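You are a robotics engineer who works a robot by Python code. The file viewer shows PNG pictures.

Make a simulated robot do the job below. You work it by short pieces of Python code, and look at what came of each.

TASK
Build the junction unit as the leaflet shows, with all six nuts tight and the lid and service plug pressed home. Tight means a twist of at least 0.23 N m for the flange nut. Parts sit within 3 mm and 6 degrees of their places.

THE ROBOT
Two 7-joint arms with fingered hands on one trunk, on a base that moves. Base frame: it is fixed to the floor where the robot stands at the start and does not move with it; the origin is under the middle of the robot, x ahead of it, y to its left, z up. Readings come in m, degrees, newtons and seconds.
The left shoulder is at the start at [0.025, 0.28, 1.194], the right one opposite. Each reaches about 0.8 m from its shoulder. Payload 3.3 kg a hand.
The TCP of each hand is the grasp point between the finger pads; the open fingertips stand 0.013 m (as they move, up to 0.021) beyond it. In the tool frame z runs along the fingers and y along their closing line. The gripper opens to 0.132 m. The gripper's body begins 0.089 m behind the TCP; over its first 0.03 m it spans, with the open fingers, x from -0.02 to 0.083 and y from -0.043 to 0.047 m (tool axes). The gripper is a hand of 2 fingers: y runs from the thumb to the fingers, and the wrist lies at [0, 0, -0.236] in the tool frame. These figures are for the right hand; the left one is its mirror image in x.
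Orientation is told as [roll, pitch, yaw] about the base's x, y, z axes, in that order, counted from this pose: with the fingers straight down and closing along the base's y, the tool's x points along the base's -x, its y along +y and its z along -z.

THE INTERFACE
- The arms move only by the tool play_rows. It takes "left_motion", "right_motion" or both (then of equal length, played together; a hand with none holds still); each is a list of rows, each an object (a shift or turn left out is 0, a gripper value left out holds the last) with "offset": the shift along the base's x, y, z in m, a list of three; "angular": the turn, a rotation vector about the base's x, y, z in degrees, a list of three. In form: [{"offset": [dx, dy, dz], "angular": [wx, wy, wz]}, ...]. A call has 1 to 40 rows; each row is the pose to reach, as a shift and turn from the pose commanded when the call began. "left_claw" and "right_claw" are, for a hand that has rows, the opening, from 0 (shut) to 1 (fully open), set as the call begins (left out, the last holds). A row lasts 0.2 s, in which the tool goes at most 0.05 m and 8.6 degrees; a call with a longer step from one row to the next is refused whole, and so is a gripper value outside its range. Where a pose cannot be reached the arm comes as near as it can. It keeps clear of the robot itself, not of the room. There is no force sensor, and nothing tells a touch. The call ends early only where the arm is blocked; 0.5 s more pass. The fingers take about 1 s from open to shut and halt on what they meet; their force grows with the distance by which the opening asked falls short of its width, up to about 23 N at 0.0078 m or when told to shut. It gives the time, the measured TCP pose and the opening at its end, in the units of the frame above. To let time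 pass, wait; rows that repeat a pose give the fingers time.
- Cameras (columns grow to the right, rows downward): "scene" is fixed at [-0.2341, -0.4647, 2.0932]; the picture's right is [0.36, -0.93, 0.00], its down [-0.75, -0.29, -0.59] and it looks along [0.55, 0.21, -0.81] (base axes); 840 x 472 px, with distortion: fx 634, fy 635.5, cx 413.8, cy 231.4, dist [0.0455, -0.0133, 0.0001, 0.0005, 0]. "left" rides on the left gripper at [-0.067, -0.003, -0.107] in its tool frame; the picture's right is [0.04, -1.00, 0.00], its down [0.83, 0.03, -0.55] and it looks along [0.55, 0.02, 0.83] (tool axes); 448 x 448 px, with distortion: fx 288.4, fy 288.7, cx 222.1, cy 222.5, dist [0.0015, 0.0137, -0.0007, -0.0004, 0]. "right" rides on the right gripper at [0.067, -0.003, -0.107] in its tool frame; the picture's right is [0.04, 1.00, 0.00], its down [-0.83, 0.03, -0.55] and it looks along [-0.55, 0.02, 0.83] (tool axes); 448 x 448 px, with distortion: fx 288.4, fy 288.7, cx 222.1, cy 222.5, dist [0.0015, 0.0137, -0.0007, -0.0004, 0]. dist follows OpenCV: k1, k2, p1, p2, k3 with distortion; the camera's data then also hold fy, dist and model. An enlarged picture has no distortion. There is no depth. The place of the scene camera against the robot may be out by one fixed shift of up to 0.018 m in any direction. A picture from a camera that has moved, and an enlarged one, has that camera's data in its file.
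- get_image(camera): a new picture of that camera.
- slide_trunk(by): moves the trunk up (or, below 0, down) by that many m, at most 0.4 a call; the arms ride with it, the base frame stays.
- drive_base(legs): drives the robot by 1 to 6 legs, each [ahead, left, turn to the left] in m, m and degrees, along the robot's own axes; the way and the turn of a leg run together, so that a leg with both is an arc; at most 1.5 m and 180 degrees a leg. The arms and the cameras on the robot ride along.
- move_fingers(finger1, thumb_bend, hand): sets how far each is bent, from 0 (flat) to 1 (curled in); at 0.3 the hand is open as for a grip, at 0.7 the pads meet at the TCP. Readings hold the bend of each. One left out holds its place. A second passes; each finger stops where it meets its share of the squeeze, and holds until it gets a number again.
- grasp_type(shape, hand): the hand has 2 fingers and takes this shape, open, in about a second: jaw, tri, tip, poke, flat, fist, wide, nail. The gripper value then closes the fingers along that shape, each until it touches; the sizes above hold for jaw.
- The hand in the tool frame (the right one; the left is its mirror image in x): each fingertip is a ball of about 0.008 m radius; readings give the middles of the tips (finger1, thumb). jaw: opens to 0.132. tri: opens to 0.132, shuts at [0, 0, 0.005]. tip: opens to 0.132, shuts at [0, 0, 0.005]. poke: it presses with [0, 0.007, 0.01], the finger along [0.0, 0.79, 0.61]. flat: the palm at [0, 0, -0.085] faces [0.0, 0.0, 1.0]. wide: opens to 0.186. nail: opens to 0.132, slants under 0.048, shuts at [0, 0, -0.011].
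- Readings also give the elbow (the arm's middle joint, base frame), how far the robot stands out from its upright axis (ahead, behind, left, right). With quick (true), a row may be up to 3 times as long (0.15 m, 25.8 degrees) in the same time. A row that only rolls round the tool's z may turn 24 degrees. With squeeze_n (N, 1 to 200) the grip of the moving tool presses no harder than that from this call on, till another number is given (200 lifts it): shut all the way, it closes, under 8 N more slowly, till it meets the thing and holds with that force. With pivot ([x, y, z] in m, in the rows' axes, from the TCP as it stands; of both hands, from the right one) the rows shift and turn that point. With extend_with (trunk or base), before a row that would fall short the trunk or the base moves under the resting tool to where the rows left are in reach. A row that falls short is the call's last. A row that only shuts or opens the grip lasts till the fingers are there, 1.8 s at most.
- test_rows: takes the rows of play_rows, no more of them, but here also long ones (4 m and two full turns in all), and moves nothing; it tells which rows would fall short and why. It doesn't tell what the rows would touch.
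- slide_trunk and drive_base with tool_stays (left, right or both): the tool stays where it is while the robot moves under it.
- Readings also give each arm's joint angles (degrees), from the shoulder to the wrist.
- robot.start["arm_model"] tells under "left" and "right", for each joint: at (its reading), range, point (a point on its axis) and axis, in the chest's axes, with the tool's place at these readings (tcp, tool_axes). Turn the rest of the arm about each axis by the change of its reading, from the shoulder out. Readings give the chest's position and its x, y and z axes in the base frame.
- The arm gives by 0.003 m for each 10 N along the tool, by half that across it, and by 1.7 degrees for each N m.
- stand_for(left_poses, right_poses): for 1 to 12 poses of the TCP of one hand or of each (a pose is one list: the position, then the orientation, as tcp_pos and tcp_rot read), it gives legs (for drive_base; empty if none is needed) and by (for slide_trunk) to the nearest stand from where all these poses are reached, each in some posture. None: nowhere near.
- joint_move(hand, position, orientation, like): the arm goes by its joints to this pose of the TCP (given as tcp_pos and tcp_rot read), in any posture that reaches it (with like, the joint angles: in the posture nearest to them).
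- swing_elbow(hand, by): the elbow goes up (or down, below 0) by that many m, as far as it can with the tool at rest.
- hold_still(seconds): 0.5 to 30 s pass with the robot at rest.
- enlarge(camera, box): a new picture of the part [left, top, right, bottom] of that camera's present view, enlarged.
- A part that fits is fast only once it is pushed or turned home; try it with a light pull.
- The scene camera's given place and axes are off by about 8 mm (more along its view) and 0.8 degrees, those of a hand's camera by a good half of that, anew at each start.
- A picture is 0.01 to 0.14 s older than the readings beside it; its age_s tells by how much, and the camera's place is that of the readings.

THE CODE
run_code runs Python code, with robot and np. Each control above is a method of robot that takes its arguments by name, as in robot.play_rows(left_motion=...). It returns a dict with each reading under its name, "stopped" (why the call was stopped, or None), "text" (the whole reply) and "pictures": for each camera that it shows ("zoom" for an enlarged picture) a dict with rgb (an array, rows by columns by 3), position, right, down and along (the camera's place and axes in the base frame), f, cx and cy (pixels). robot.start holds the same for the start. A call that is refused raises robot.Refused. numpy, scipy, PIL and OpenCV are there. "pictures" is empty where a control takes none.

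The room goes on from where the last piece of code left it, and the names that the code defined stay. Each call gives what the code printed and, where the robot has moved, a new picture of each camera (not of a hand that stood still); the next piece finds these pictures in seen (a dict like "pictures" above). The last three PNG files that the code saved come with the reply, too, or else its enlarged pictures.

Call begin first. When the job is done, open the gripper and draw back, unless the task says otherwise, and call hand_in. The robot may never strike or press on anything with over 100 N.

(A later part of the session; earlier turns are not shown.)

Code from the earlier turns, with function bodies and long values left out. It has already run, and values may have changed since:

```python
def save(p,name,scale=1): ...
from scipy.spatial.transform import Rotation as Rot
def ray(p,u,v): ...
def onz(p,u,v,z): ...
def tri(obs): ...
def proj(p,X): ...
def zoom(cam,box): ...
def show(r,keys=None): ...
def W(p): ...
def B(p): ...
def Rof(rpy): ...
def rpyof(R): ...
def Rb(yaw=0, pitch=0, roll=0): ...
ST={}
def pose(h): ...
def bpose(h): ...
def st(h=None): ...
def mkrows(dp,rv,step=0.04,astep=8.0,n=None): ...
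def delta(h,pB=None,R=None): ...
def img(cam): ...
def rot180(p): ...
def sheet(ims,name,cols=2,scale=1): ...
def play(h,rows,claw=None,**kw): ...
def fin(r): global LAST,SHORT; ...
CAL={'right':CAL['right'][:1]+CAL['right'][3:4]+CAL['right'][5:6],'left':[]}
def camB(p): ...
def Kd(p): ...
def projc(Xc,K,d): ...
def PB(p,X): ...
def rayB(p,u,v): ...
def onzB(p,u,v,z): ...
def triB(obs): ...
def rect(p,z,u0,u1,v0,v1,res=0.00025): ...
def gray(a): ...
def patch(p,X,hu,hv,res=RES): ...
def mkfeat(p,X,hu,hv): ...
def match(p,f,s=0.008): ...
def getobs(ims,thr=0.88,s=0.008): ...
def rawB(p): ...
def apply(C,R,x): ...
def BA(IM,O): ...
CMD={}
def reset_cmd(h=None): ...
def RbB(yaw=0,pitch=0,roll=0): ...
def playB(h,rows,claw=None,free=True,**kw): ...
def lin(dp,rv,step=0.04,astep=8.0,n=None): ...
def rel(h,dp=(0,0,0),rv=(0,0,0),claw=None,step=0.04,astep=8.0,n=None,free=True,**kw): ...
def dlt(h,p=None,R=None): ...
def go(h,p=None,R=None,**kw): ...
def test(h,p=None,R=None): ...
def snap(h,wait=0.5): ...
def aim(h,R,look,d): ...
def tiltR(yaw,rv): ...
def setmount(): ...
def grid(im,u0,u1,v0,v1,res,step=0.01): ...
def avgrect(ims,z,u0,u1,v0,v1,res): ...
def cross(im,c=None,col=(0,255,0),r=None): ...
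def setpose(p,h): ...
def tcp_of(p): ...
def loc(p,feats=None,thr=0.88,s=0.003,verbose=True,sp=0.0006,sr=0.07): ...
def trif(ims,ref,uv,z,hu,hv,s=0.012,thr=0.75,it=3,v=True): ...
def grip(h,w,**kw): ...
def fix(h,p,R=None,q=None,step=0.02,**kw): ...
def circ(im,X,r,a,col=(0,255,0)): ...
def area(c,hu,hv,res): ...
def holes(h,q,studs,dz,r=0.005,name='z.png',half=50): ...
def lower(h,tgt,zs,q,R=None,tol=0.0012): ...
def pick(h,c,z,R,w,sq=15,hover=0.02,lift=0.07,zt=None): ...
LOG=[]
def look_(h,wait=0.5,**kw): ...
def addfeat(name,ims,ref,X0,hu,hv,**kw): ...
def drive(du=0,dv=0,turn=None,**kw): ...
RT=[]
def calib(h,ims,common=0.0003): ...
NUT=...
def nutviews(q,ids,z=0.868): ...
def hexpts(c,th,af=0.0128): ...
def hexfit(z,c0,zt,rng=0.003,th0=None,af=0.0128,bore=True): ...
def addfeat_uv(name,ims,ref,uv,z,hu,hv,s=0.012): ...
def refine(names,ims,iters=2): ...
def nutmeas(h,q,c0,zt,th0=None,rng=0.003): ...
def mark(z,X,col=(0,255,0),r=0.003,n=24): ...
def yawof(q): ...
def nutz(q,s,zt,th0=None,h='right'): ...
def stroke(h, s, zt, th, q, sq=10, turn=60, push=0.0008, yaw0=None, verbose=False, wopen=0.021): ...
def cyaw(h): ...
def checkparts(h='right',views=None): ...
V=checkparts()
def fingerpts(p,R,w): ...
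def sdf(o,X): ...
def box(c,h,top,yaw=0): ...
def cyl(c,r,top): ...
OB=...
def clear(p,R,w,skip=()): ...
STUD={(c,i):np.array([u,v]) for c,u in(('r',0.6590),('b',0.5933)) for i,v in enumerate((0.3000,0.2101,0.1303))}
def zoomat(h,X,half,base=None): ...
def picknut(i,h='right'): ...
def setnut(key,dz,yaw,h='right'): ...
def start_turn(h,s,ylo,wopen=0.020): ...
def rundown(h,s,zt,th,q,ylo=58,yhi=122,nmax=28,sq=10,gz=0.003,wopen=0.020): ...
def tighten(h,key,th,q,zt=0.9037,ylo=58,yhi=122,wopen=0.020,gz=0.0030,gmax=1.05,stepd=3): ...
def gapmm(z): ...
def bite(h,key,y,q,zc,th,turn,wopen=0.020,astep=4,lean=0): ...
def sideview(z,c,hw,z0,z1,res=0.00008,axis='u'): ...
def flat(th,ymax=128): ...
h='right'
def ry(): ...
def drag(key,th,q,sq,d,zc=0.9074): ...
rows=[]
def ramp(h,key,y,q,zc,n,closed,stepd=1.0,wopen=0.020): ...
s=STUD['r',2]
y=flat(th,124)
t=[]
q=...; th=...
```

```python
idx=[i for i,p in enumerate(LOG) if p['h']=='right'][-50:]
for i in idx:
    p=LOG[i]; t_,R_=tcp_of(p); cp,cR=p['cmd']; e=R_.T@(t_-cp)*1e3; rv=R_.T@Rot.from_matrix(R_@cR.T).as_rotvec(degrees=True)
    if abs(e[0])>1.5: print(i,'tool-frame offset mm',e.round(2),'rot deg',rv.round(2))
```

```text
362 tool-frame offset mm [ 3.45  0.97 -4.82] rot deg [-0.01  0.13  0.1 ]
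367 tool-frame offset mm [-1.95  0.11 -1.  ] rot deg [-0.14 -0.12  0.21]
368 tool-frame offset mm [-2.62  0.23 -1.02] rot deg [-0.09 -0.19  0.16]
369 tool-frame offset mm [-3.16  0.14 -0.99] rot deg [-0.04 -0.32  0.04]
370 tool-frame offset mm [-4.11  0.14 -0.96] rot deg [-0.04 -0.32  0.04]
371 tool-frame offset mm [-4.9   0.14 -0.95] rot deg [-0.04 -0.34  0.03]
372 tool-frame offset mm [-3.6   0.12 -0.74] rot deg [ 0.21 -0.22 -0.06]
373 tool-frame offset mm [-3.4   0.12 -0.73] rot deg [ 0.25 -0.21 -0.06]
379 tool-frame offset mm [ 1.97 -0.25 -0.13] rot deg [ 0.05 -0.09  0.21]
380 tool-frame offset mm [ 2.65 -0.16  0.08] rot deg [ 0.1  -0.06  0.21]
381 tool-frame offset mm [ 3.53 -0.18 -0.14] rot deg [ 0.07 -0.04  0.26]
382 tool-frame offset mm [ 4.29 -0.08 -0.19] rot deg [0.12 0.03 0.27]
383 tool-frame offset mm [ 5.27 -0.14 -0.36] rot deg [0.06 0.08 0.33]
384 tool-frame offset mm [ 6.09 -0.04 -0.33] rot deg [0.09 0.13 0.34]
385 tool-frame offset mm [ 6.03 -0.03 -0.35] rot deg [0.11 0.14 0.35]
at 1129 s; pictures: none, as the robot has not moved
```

```python
a=(0.505,0.565,0.015,0.085,0.00015)
ims=[p for p in CAL['right']+CAL['left']+V if 20<PB(p,[0.534,0.05,0.915])[0]<428 and 20<PB(p,[0.534,0.05,0.915])[1]<428]
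print(len(ims))
def bright(im,g=0.55): return (255*(im/255.)**g).astype(np.uint8)
sheet([grid(bright(avgrect(ims,z,*a)),*a,step=0.005) for z in (0.911,0.914,0.917,0.920,0.923,0.926)],'cal2.png',3)
```

```text
25
at 1129 s; pictures: cal2.png
```

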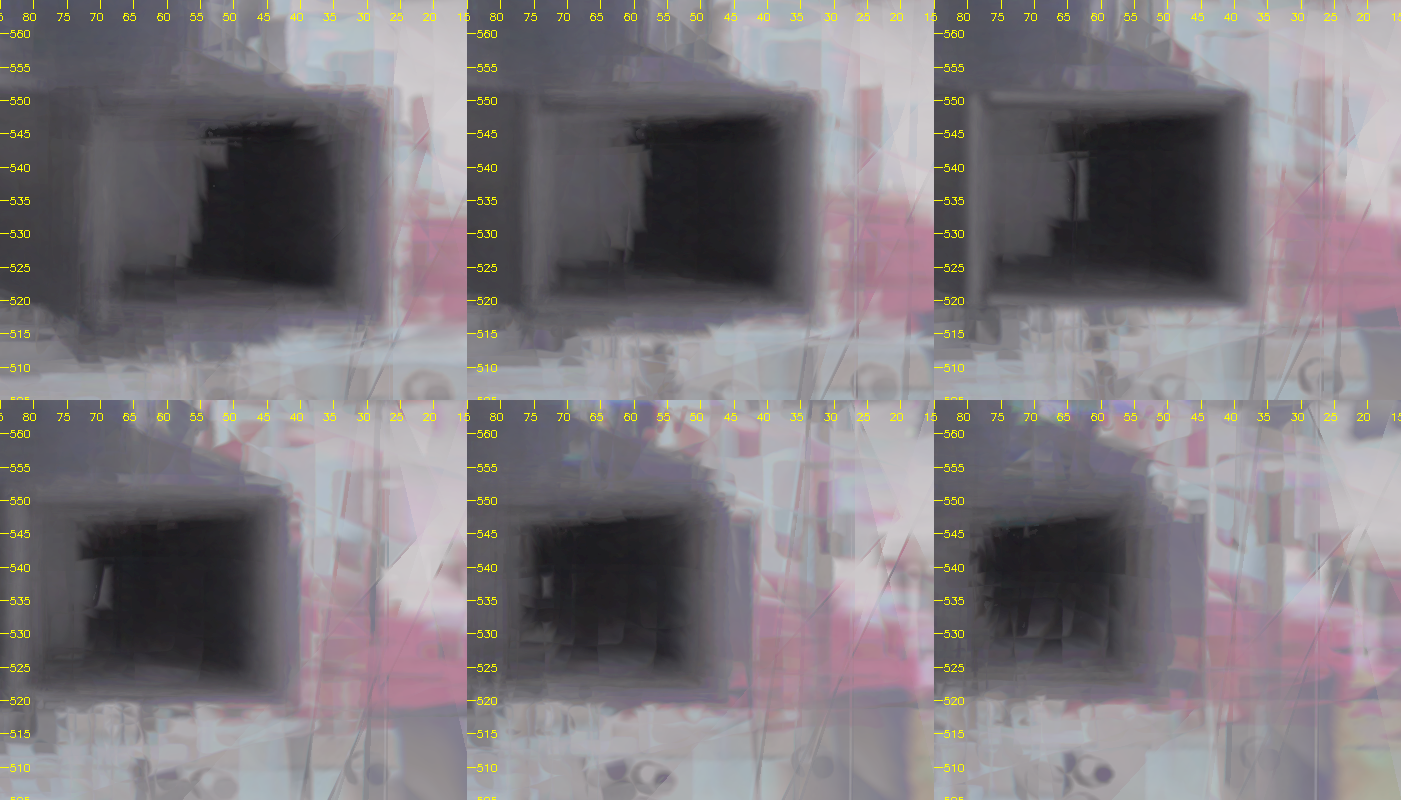

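```python
OB['plugs']=box((0.535,0.058),(0.016,0.021),0.917)
rel(h,[0,0,0.06],step=0.015)
go(h,[0.461,0.024,0.97],RbB(90),claw=1); q=look_(h)
fix(h,[0.461,0.025,0.916],RbB(90),q,step=0.012); q=look_(h); print(ST['right_fingertips'])
p0,R0=tcp_of(q); y0=yawof(q); D=[]
for k in range(14):
    rel(h,[0,0.001,0],free=False); q=look_(h,wait=0,verbose=False); t_,R_=tcp_of(q)
    D.append([k+1,(k+1)-(t_-p0)[1]*1e3,yawof(q)-y0,bpose(h)[1][2]-y0,len(q['used'])])
    if D[-1][1]>2.6 or abs(D[-1][2])>2.5: break
z=zoomat(h,[0.535,0.035,0.912],70,q); save(z,'z.png')
rel(h,[0,-0.001*len(D),0],step=0.004,free=False); q=look_(h); print(np.round(D,2),yawof(q)-y0)
rel(h,[0,0,0.05],step=0.02)
```

```text
loc 1 maxerr 0.02 tcp [0.4601 0.0245 0.9693] [ 0.14  0.13 89.77] vs cmd mm [-0.7  0.6 -0.6]
loc 0  tcp [0.4615 0.0228 0.9174] [-0.06 -0.1  90.33] vs cmd mm [-0.2 -1.6  0.7]
[[-0.0007, 0.0738, 0.0056], [0.0004, -0.0752, 0.0054]]
loc 0  tcp [0.462  0.0236 0.9161] [-0.15 -0.08 90.28] vs cmd mm [ 0.4 -0.8 -0.6]
[[ 1.   -0.17  0.02 -0.09  0.  ]
 [ 2.   -1.16 -0.13 -0.09  0.  ]
 [ 3.   -1.54  0.01  0.01  0.  ]
 [ 4.   -0.83 -0.01 -0.09  0.  ]
 [ 5.   -1.84 -0.17 -0.09  0.  ]
 [ 6.   -2.34 -0.3  -0.29  0.  ]
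 [ 7.   -1.93 -0.52 -0.39  0.  ]
 [ 8.   -1.5  -0.72 -0.69  0.  ]
 [ 9.    0.23 -0.82 -0.89  0.  ]
 [10.    0.31 -0.95 -0.89  0.  ]
 [11.    1.2  -1.2  -1.09  0.  ]
 [12.    2.37 -1.33 -1.39  0.  ]
 [13.    2.23 -1.66 -1.79  0.  ]
 [14.    2.57 -1.9  -1.89  0.  ]] -0.05409464371007289
at 1144 s; pictures: scene, right, z.png
```

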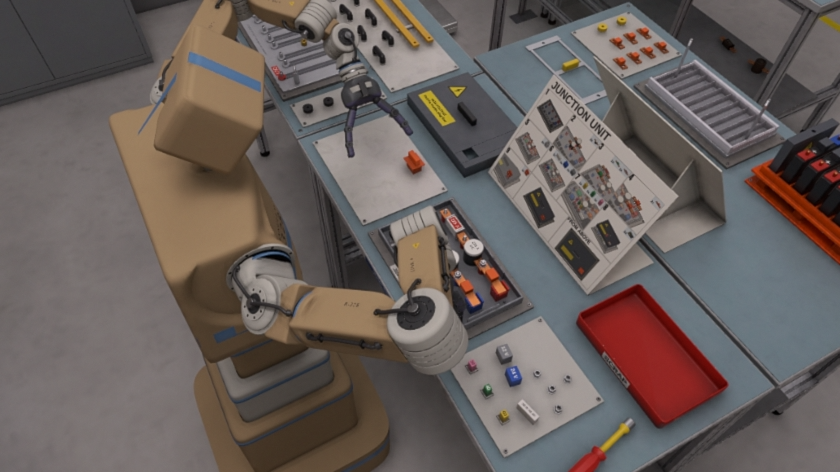

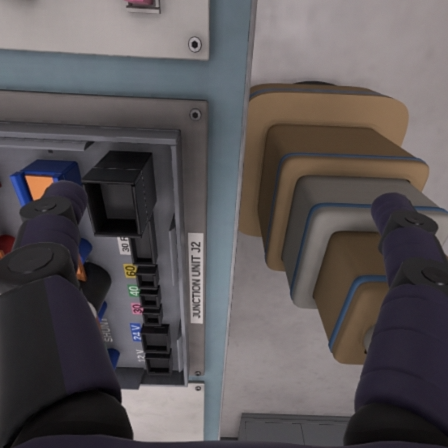

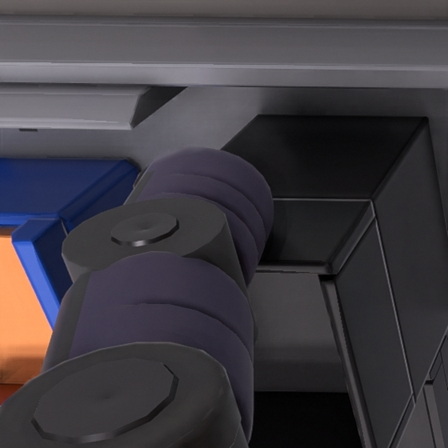

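```python
for p in RT[:2]: loc(p,verbose=False)
a=(0.47,0.75,-0.35,-0.25,0.0003)
sheet([grid(rect(p,z,*a),*a) for z in (0.860,0.868) for p in RT[:2]],'cal2.png',4)
print(triB([(RT[0],219,271),(RT[1],69,130)]))
print(triB([(RT[0],162,25),(RT[1],368,76)]))
print(triB([(RT[0],199,183),(RT[1],205,107)]))
```

```text
(array([ 0.7351, -0.3032,  0.8641]), [0.85, 0.85])
(array([ 0.5321, -0.3444,  0.8752]), [1.79, 1.79])
(array([ 0.6351, -0.3229,  0.8703]), [0.39, 0.39])
at 1144 s; pictures: cal2.png
```

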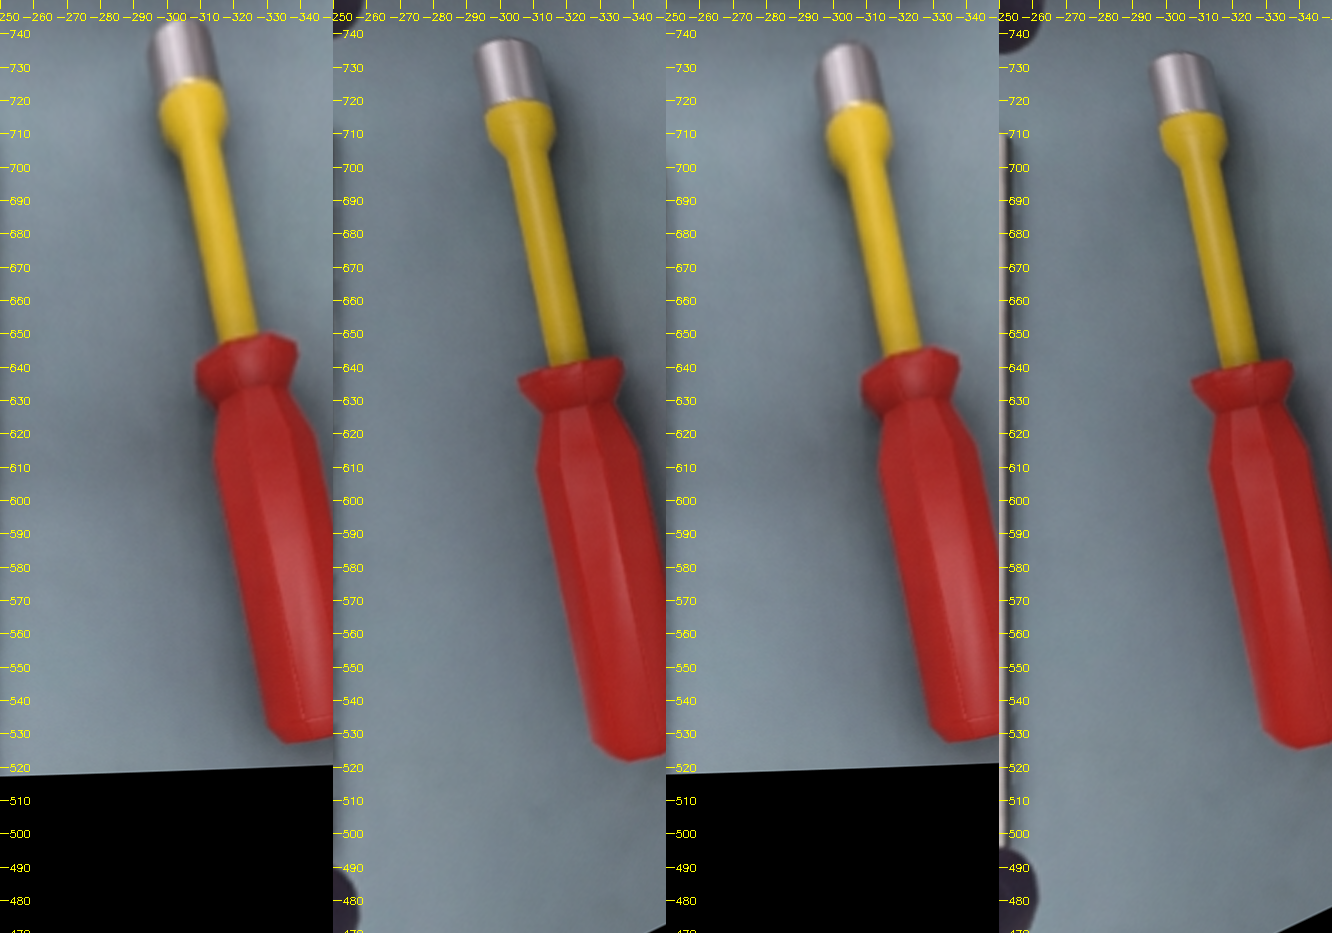

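```python
def rundown(h,s,zt,th,q,ylo=58,yhi=122,nmax=28,sq=10,wopen=0.020,zmin=0.9080,kmin=8):
    t=[]; z0=zt; tot=0
    for k in range(nmax):
        y=th+90; y=y+60*np.floor((yhi+8-y)/60); y1=min(y,yhi)
        if y1-ylo<4: y1=yhi; y+=60
        tg=np.r_[s,max(zt+0.003,zmin)]
        fix(h,tg,RbB(y1),q,free=False,astep=8.5); q=look_(h,wait=0,verbose=False)
        if SHORT: print('short'); break
        e=tg-tcp_of(q)[0]
        if np.abs(e).max()>0.0005: rel(h,e*0.8,free=False)
        grip(h,0,squeeze_n=sq)
        rel(h,[0,0,-0.0005 if tg[2]>zmin+0.0005 else 0],[0,0,ylo-y1],free=False,astep=8.5); op=ST[h+'_opening']
        grip(h,wopen); q=look_(h,wait=0,verbose=False); tho=th
        z2,th,lat,im,z=nutz(q,s,zt,h=h); t.append(z)
        lag=(th+90-(y+yawof(q)-y1)+15)%60-15; tot+=(y1-yawof(q))-lag
        print(k,'y %.0f/%.0f z %.4f th %.1f lag %.1f lat %.1f'%(y,y1,z2,th,lag,lat*1e3),'tcpz %.4f'%tcp_of(q)[0][2],op,len(q['used']),'total %.0f'%tot)
        zt=max(zt-0.0002*(y1-ylo)/60,0.9036)
        zt=max(zt+np.clip(z2-0.0003-zt,-0.0002,0.0002),0.9036)
        if (abs(lag)>7 and k>=kmin) or abs(lat)>0.0015 or SHORT: break
    sheet(t[:2]+t[2:][-4:],'z.png',3)
    return zt,th,q
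TH={('r',2):15.0}
s=STUD['b',2]
go(h,[*s,0.96],RbB(120),claw=0.020/0.132); q=look_(h,verbose=False)
fix(h,[*s,0.915],RbB(120),q,step=0.01); q=look_(h)
z2,th,lat,im,z=nutz(q,s,0.904); print(z2,th,lat)
zt,th,q=rundown(h,s,0.904,th,q,nmax=5,kmin=0)
```

```text
loc 6 maxerr 0.21 tcp [0.5939 0.1296 0.9145] [ -0.07   0.14 120.08] vs cmd mm [ 0.  -0.3  0.2]
0.9046722699777944 40.02042061231545 -1.683881526329208e-06
0 y 70/70 z 0.9041 th 33.2 lag 5.5 lat -0.4 tcpz 0.9081 0.0085 7 total 7
1 y 123/122 z 0.9041 th 45.1 lag 15.7 lat -0.3 tcpz 0.9075 0.0095 7 total 55
at 1161 s; pictures: scene, right, z.png
```

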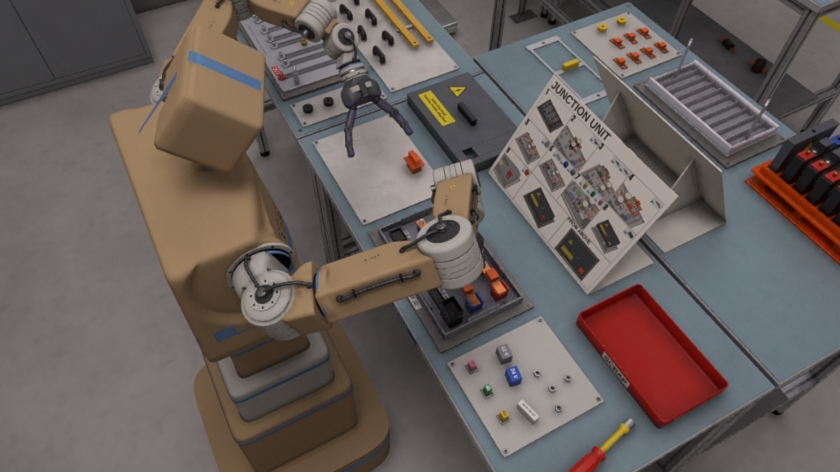

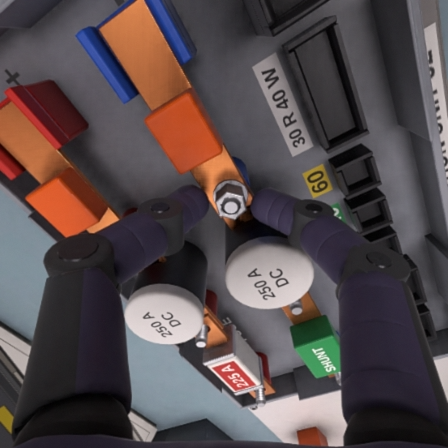

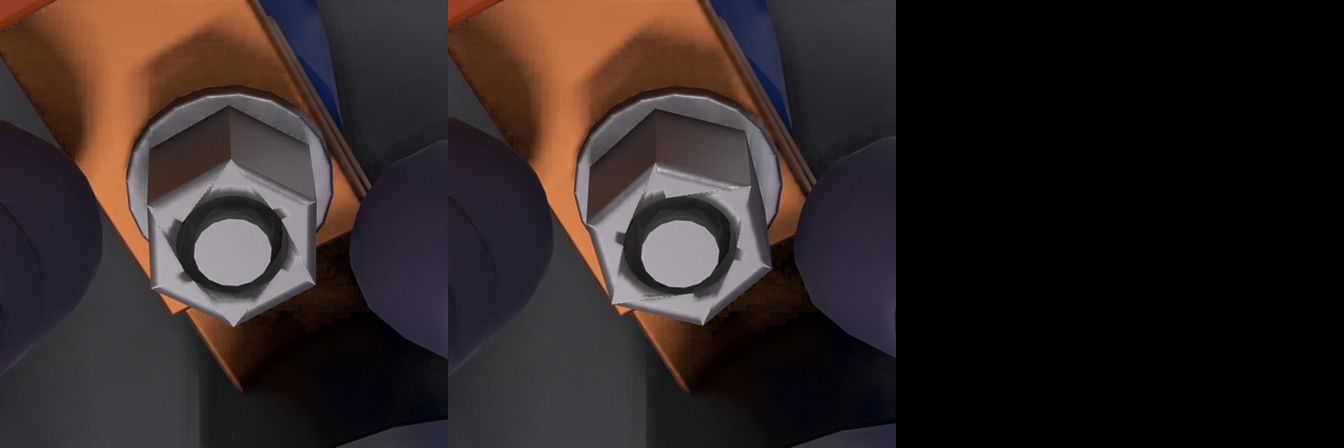

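```python
def snug(h,key,th,q,sq=200,ylo=56,yhi=124,zc=0.9078,wopen=0.020,maxlag=13,stepd=4):
    s=STUD[key]; y=flat(th,yhi+4)
    if y-ylo<10: y+=60
    y1=min(y+2,yhi+2); tg=np.r_[s,zc]
    fix(h,tg,RbB(y1),q,free=False); q=look_(h,verbose=False)
    for k in range(2):
        e=tg-tcp_of(q)[0]
        if np.abs(e).max()<0.0004: break
        rel(h,e*0.8,free=False); q=look_(h,verbose=False)
    grip(h,0,squeeze_n=sq); th_=th; L=[]
    while cyaw(h)>ylo+1:
        rel(h,rv=[0,0,-min(stepd,cyaw(h)-ylo)],free=False); q=look_(h,wait=0,verbose=False); z=zoomat(h,[*s,0.901],38,q)
        c,th_,im,sc=hexfit(z,s,0.904,th0=th_-2,rng=0.0008); lag=(th_+90-yawof(q)+15)%60-15; L.append(round(float(lag)))
        if lag>maxlag or np.abs(tcp_of(q)[0]-tg).max()>0.002: break
    grip(h,wopen); q=look_(h,verbose=False); z2,th2,lat,im,z=nutz(q,s,0.9038,h=h); d=(th-th2+8)%60-8
    print('sq',sq,'from %.0f lags'%y1,L,'nut %.1f -> %.1f (%.1f) z %.4f'%(th,th2,d,z2)); save(z,'z2.png')
    return th2,q,d
for sq in (10,16,200):
    for k in range(4):
        th,q,d=snug(h,('b',2),th,q,sq)
        if d<3: break
TH['b',2]=th
```

```text
sq 10 from 77 lags [3, 5, 10, 15] nut 45.1 -> 44.9 (0.2) z 0.9041
sq 16 from 77 lags [3, 5, 10, 12, 14] nut 44.9 -> 41.8 (3.1) z 0.9040
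sq 16 from 74 lags [2, 8, 9, 12, 11] nut 41.8 -> 40.4 (1.4) z 0.9040
sq 200 from 72 lags [3, 6, 9, 8] nut 40.4 -> 35.4 (5.0) z 0.9041
sq 200 from 126 lags [4, 8, 10, 10, 9, 12, 13] nut 35.4 -> 21.6 (13.8) z 0.9043
sq 200 from 114 lags [2, 6, 11, 14] nut 21.6 -> 22.4 (-0.8) z 0.9043
at 1216 s; pictures: scene, right, z2.png
```

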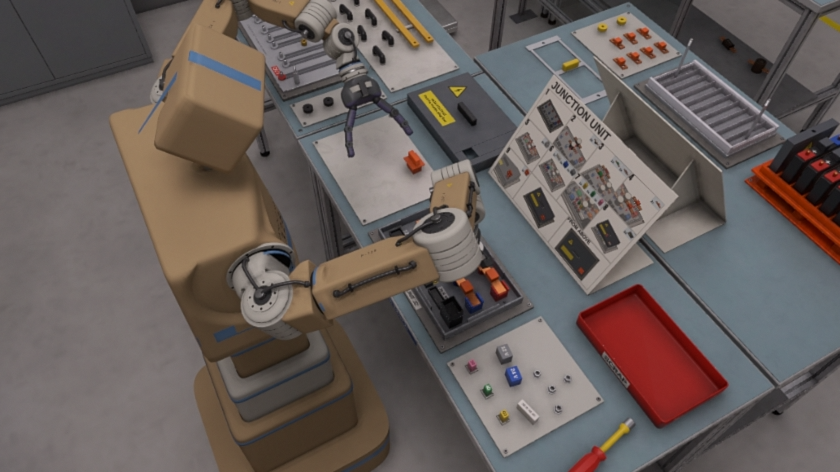

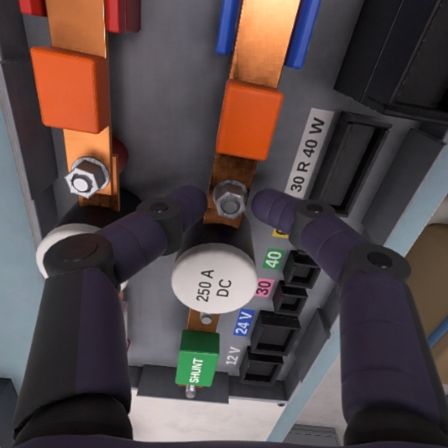

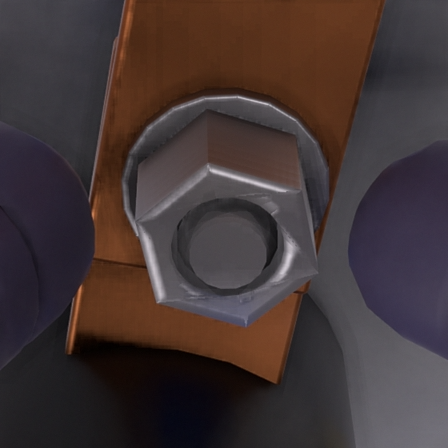

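```python
rel(h,[0,0,0.06],step=0.015)
go('left',[0.50,0.62,1.06],RbB(90))
V=checkparts(views=[([0.585,0.15,0.975],RbB(90)),([0.55,0.19,0.985],RbB(30))])
go(h,[0.58,0.08,0.98],RbB(90))
drive(0,-0.065)
print(test(h,[*NUT[5],0.87],RbB(90))[:120]); print(test(h,[*STUD['b',1],0.907],RbB(90))[:120])
dz,off=picknut(5)
q=setnut(('b',1),dz,120)
```

```text
cb [0.5945 0.1701 0.9145] moved mm [-0.07 -0.01 -0.07] [0.01, 0.01]
shl [0.5937 0.2551 0.91  ] moved mm [ 0.04  0.   -0.03] [0.01, 0.01]
ful [0.6591 0.2547 0.9034] moved mm [ 0.15  0.05 -0.18] [0.0, 0.0]
base [0.1628 0.2825] -0.3
every row is in reach
every row is in reach
NOTE right hand out of reach, approached as far as the arm can : row 6 (row 6: joint 3 at its end (1 is at the shoulder); short by 0.007 m and 0.0 degrees)
[ 0.6763 -0.172 ] 0.2 [((np.float64(18.2), 'nut3'), np.float64(150.24897777646083)), ((np.float64(16.0), 'nut2'), np.float64(30.248977776460848))]
loc 3 maxerr 0.07 tcp [ 0.6776 -0.1719  0.8705] [  0.32   0.34 150.24] vs cmd mm [ 0.8 -0.2  1.1]
err [ 0.2464 -0.9845 -0.2027]
loc 3 maxerr 0.06 tcp [ 0.6779 -0.1733  0.8705] [  0.26   0.34 150.33] vs cmd mm [ 1.  -0.8  1.2]
in hand [-0.2906  0.9566  0.004 ] dz 0.002228431003903797 opening 0.0109 ang -0.4317863010450935
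NOTE right hand out of reach, approached as far as the arm can : row 4 (row 4: joint 3 at its end (1 is at the shoulder); short by 0.017 m and 0.0 degrees)
loc 5 maxerr 0.06 tcp [0.5946 0.2072 0.9276] [ -0.06  -0.01 119.86] vs cmd mm [ 1.1 -2.9  0.7]
loc 5 maxerr 0.04 tcp [0.5929 0.2113 0.9206] [ -0.09   0.01 119.85] vs cmd mm [ 0.7 -1.8  0.5]
loc 5 maxerr 0.07 tcp [0.593  0.2098 0.9214] [  0.02   0.   120.36] vs cmd mm [ 0.4 -2.1  1. ]
loc 5 maxerr 0.09 tcp [0.5942 0.2101 0.9181] [  0.03   0.03 120.35] vs cmd mm [ 1.3 -2.1  1.1]
loc 5 maxerr 0.09 tcp [0.593  0.2104 0.9158] [ -0.     0.05 120.34] vs cmd mm [ 0.6 -1.8  0.4]
loc 5 maxerr 0.09 tcp [0.5933 0.2097 0.9143] [ -0.04   0.03 120.34] vs cmd mm [ 0.7 -2.3  0.5]
loc 6 maxerr 0.23 tcp [0.5937 0.2102 0.9116] [ -0.03   0.09 120.32] vs cmd mm [ 1.2 -2.  -0.5]
loc 5 maxerr 0.05 tcp [0.5937 0.2101 0.9114] [ -0.03   0.04 120.35] vs cmd mm [ 1.4 -2.1  0.9]
loc 6 maxerr 0.19 tcp [0.5935 0.2102 0.9106] [ -0.15   0.09 120.26] vs cmd mm [ 1.3 -1.9  1.7]
loc 5 maxerr 0.04 tcp [0.5934 0.2099 0.9098] [ -0.16  -0.03 120.32] vs cmd mm [ 1.4 -2.2  2.4]
nut top 0.9075668208019234
at 1257 s; pictures: scene, right, left, pick.png, z.png
```

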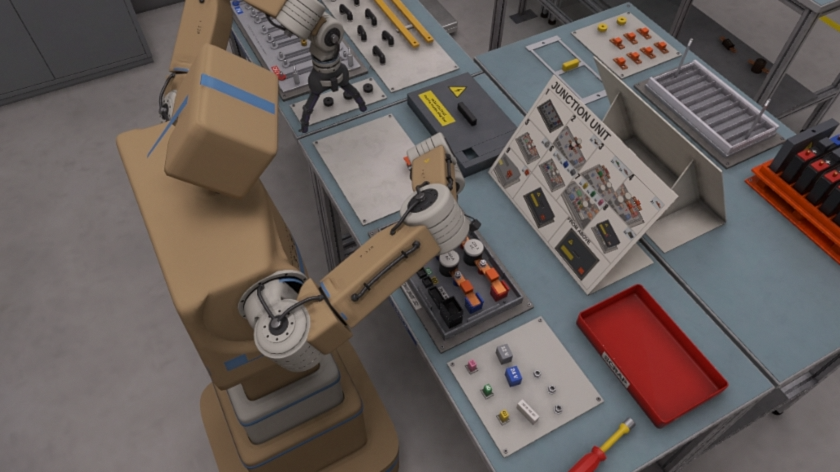

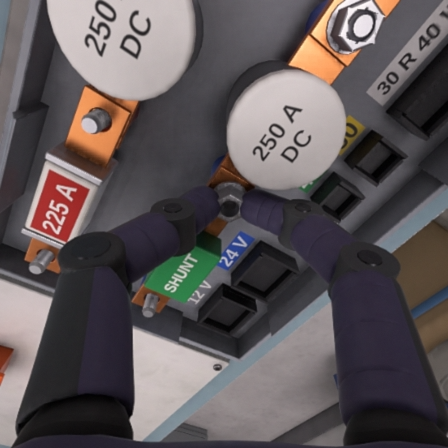

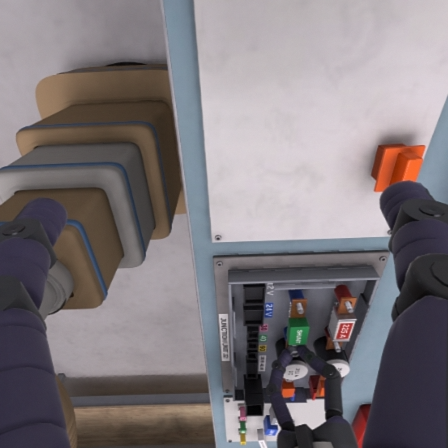

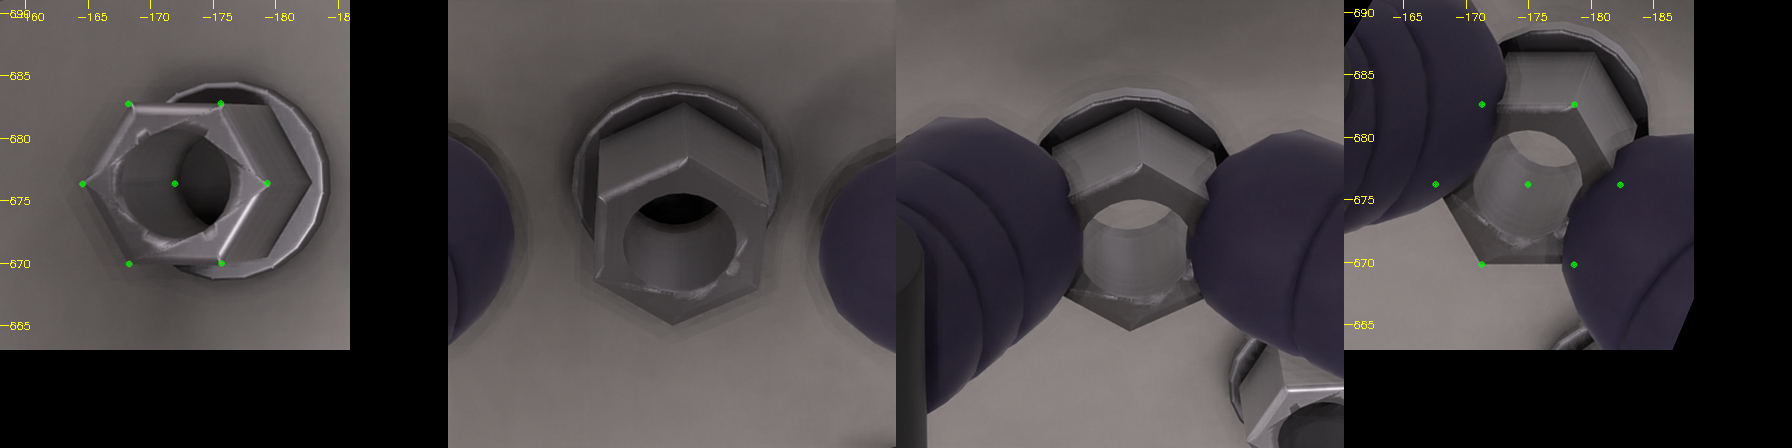

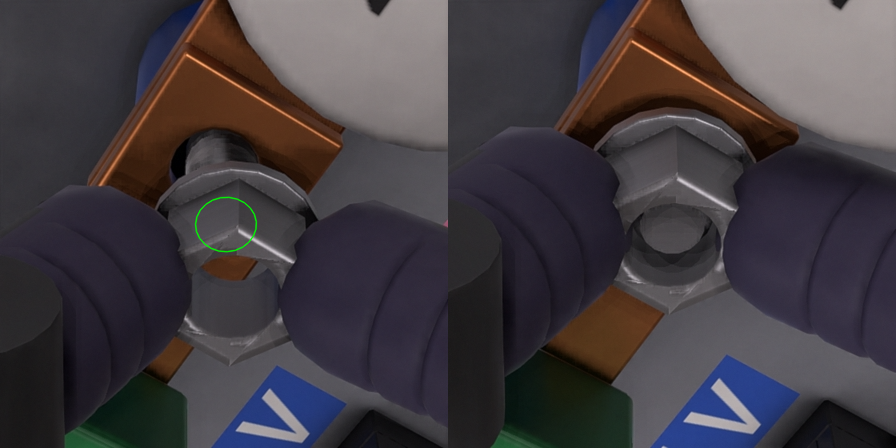

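```python
def finish_nut(key,ylo=58,yhi=122,wopen=0.020):
    s=STUD[key]
    z2,th,q,z=start_turn(h,s,ylo,wopen)
    assert 0.9065<z2<0.9105
    zt,th,q=rundown(h,s,min(z2,0.9085),th,q,ylo=ylo,yhi=yhi,wopen=wopen,nmax=30)
    if zt<0.9045:
        for k in range(4):
            th,q,d=snug(h,key,th,q,200,ylo=ylo-1,yhi=yhi,wopen=wopen)
            if d<3: break
    TH[key]=th
    return th,q
th,q=finish_nut(('b',1))
```

```text
loc 7 maxerr 0.11 tcp [0.5928 0.2097 0.9099] [ 0.01 -0.06 58.02] vs cmd mm [ 0.8 -2.4  2. ]
loc 7 maxerr 0.14 tcp [0.5924 0.2104 0.9096] [ 0.04 -0.   58.01] vs cmd mm [ 0.4 -1.7  0.2]
z 0.9085 th 29.9 lat -0.1
0 y 120/120 z 0.9083 th 30.4 lag 2.3 lat -0.1 tcpz 0.9121 0.0073 7 total 60
1 y 120/120 z 0.9081 th 30.0 lag 2.2 lat -0.2 tcpz 0.9104 0.0082 7 total 120
2 y 120/120 z 0.9079 th 30.4 lag 2.3 lat -0.1 tcpz 0.9101 0.0105 7 total 180
3 y 120/120 z 0.9077 th 30.6 lag 2.5 lat -0.1 tcpz 0.9110 0.01 7 total 239
4 y 121/121 z 0.9075 th 30.2 lag 2.2 lat -0.1 tcpz 0.9099 0.0094 7 total 300
5 y 120/120 z 0.9073 th 30.2 lag 2.1 lat -0.1 tcpz 0.9095 0.0094 7 total 360
6 y 120/120 z 0.9071 th 30.1 lag 2.0 lat -0.1 tcpz 0.9087 0.0089 7 total 420
7 y 120/120 z 0.9069 th 30.2 lag 2.2 lat -0.1 tcpz 0.9098 0.0095 7 total 480
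8 y 120/120 z 0.9067 th 30.3 lag 2.5 lat -0.1 tcpz 0.9089 0.0103 7 total 540
9 y 120/120 z 0.9064 th 31.4 lag 3.4 lat -0.1 tcpz 0.9098 0.0117 7 total 598
10 y 121/121 z 0.9062 th 30.4 lag 2.1 lat -0.1 tcpz 0.9083 0.0128 7 total 659
11 y 120/120 z 0.9060 th 30.0 lag 2.2 lat -0.1 tcpz 0.9081 0.0096 7 total 720
12 y 120/120 z 0.9058 th 30.0 lag 2.2 lat -0.1 tcpz 0.9085 0.0106 6 total 780
13 y 120/120 z 0.9056 th 30.4 lag 2.4 lat -0.1 tcpz 0.9082 0.0102 7 total 840
14 y 120/120 z 0.9054 th 30.7 lag 2.4 lat -0.1 tcpz 0.9093 0.0093 7 total 899
15 y 121/121 z 0.9052 th 30.1 lag 2.4 lat -0.1 tcpz 0.9087 0.0086 7 total 960
16 y 120/120 z 0.9051 th 30.1 lag 1.9 lat -0.1 tcpz 0.9078 0.0084 7 total 1020
17 y 120/120 z 0.9048 th 30.0 lag 2.2 lat -0.1 tcpz 0.9079 0.0082 7 total 1080
18 y 120/120 z 0.9046 th 30.4 lag 2.2 lat -0.1 tcpz 0.9072 0.0102 6 total 1140
19 y 120/120 z 0.9044 th 30.4 lag 2.7 lat -0.1 tcpz 0.9082 0.0088 7 total 1199
20 y 120/120 z 0.9042 th 30.3 lag 2.0 lat -0.1 tcpz 0.9088 0.0096 7 total 1260
21 y 120/120 z 0.9041 th 31.5 lag 3.9 lat -0.1 tcpz 0.9079 0.0094 7 total 1318
22 y 122/122 z 0.9039 th 43.8 lag 15.5 lat -0.2 tcpz 0.9082 0.0081 7 total 1366
sq 200 from 76 lags [1, 5, 7, 8, 9] nut 43.8 -> 36.0 (7.8) z 0.9039
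sq 200 from 124 lags [5, 9, 10, 11, 11, 12, 12, 13, 14] nut 36.0 -> 11.6 (24.4) z 0.9042
sq 200 from 104 lags [5, 8, 12, 14] nut 11.6 -> 12.1 (-0.6) z 0.9037
at 1446 s; pictures: scene, right, z.png, z2.png
```

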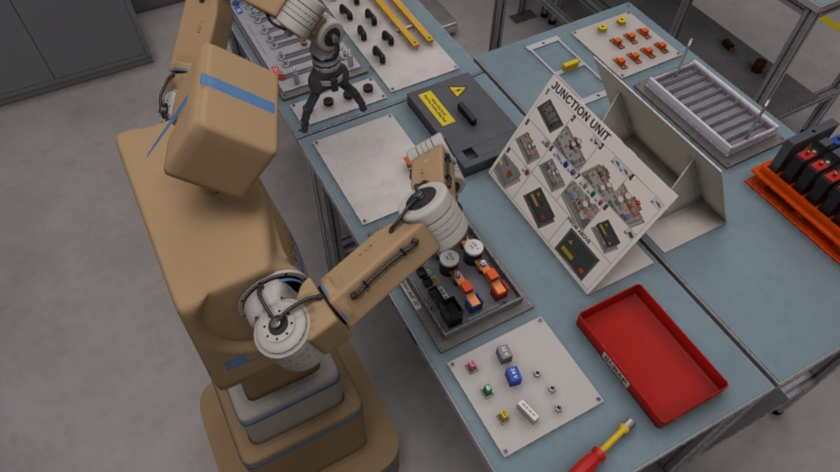

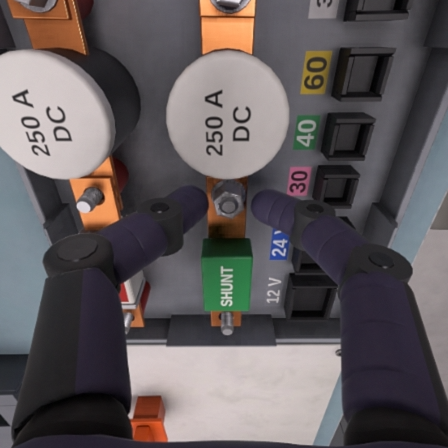

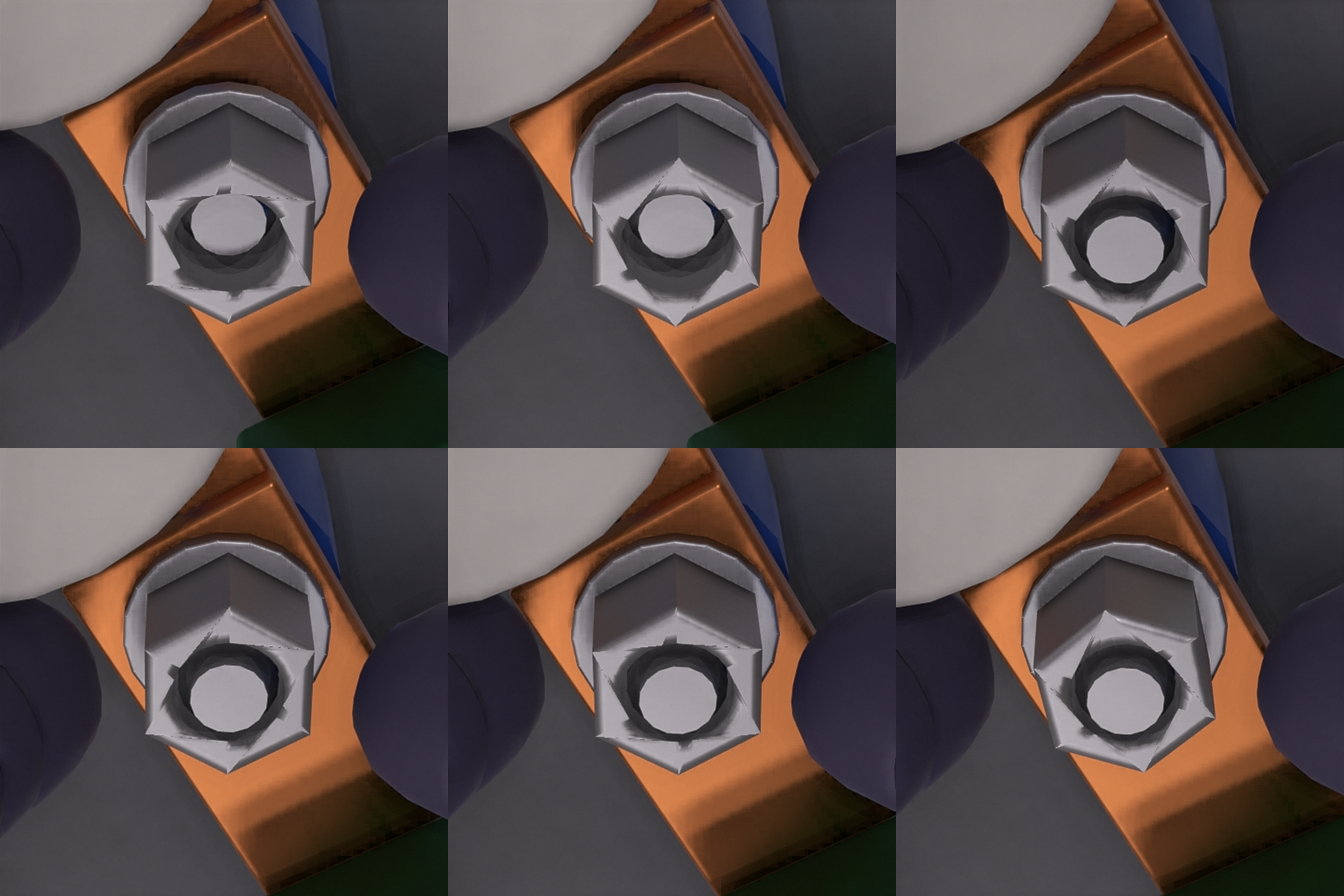

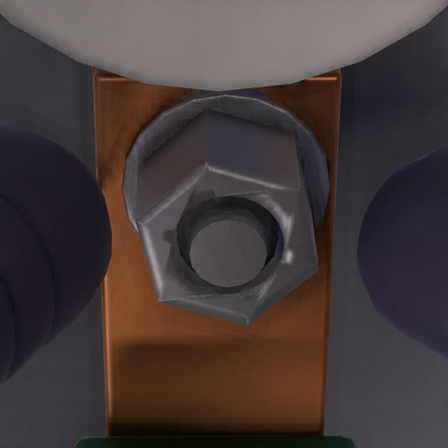

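```python
def setnut(key,dz,yaw,off=np.zeros(3),h='right'):
    s0=STUD[key]; s=s0-(RbB(yaw)@off)[:2]
    go(h,[*s,0.958],RbB(yaw),step=0.03); assert not SHORT; q=look_(h,verbose=False)
    fix(h,[*s,0.928],RbB(yaw),q,step=0.008); assert not SHORT; q=look_(h)
    ztouch=0.9047+0.012+dz
    for k in range(4):
        fix(h,[*s,ztouch+0.002],RbB(yaw),q,step=0.004,free=False); q=look_(h)
        if np.abs(tcp_of(q)[0][:2]-s).max()<0.0005: break
    assert len(q['used'])>=2
    z0=zoomat(h,[*s0,0.905],45,q); t=[mark(z0,[*s0,0.9047])]
    fix(h,[*s,ztouch-0.001],None,q,step=0.002,free=False); q=look_(h)
    e0=tcp_of(q)[0][2]-CMD[h]['p'][2]
    for k in range(7):
        d=s-tcp_of(q)[0][:2]
        rel(h,[*(d*0.5),-0.0016],free=False); q=look_(h)
        if tcp_of(q)[0][2]-CMD[h]['p'][2]-e0>0.0013 or tcp_of(q)[0][2]-dz<0.9077: break
    t.append(zoomat(h,[*s0,0.905],45,q)); sheet(t,'z.png',2)
    print('nut top',tcp_of(q)[0][2]-dz)
    return q
dz,off=picknut(4)
go(h,[0.60,0.05,0.975],RbB(110),step=0.03)
drive(0,0.09)
print(test(h,[*STUD['r',1],0.907],RbB(90))[:120])
q=setnut(('r',1),dz,119,off)
```

```text
[ 0.622  -0.2158] 23.1 [((np.float64(12.8), 'res'), np.float64(113.07843571732442)), ((np.float64(12.7), 'res'), np.float64(53.078435717324425))]
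loc 3 maxerr 0.06 tcp [ 0.6232 -0.2151  0.8702] [ -0.11   0.11 112.99] vs cmd mm [ 0.7 -1.   1.6]
err [-0.8631 -0.7855  0.148 ]
loc 3 maxerr 0.04 tcp [ 0.6218 -0.2153  0.8702] [ -0.06   0.06 113.05] vs cmd mm [-0.  -0.6  1.5]
in hand [ 0.7845 -0.0073  0.0013] dz 0.0022299839775675734 opening 0.0112 ang 0.05001653852254151
base [0.1645 0.3702] 0.0
every row is in reach
loc 4 maxerr 0.25 tcp [0.6576 0.2097 0.9284] [ -0.08  -0.01 118.87] vs cmd mm [-0.1 -0.7 -0.1]
loc 4 maxerr 0.28 tcp [0.6591 0.2102 0.9211] [ -0.09   0.01 118.86] vs cmd mm [ 0.4 -1.3  0. ]
loc 4 maxerr 0.28 tcp [0.6587 0.2113 0.9209] [ -0.04   0.05 119.35] vs cmd mm [ 0.4 -0.8 -0. ]
loc 4 maxerr 0.28 tcp [0.6588 0.2107 0.9208] [ -0.02   0.1  118.87] vs cmd mm [ 0.6 -0.9 -0.2]
loc 4 maxerr 0.27 tcp [0.6579 0.2108 0.9185] [ -0.     0.06 118.85] vs cmd mm [-0.1 -0.8  0.4]
loc 4 maxerr 0.26 tcp [0.6588 0.2101 0.9173] [  0.02   0.09 118.89] vs cmd mm [ 0.4 -1.5  0.8]
loc 4 maxerr 0.30 tcp [0.659  0.2102 0.9155] [  0.02   0.12 118.88] vs cmd mm [ 0.7 -1.8  0.6]
loc 4 maxerr 0.31 tcp [0.6585 0.2112 0.9133] [  0.01   0.11 118.88] vs cmd mm [ 0.4 -1.1 -0.1]
loc 4 maxerr 0.25 tcp [0.6585 0.2109 0.9121] [  0.01   0.09 118.86] vs cmd mm [ 0.3 -1.2  0.3]
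loc 4 maxerr 0.28 tcp [0.6584 0.2107 0.9104] [ -0.01   0.13 118.88] vs cmd mm [ 0.1 -1.4  0.2]
loc 4 maxerr 0.25 tcp [0.6584 0.2107 0.9097] [ -0.05   0.13 118.89] vs cmd mm [ 0.  -1.4  1.2]
nut top 0.9074881879939072
at 1480 s; pictures: scene, right, left, pick.png, z.png
```

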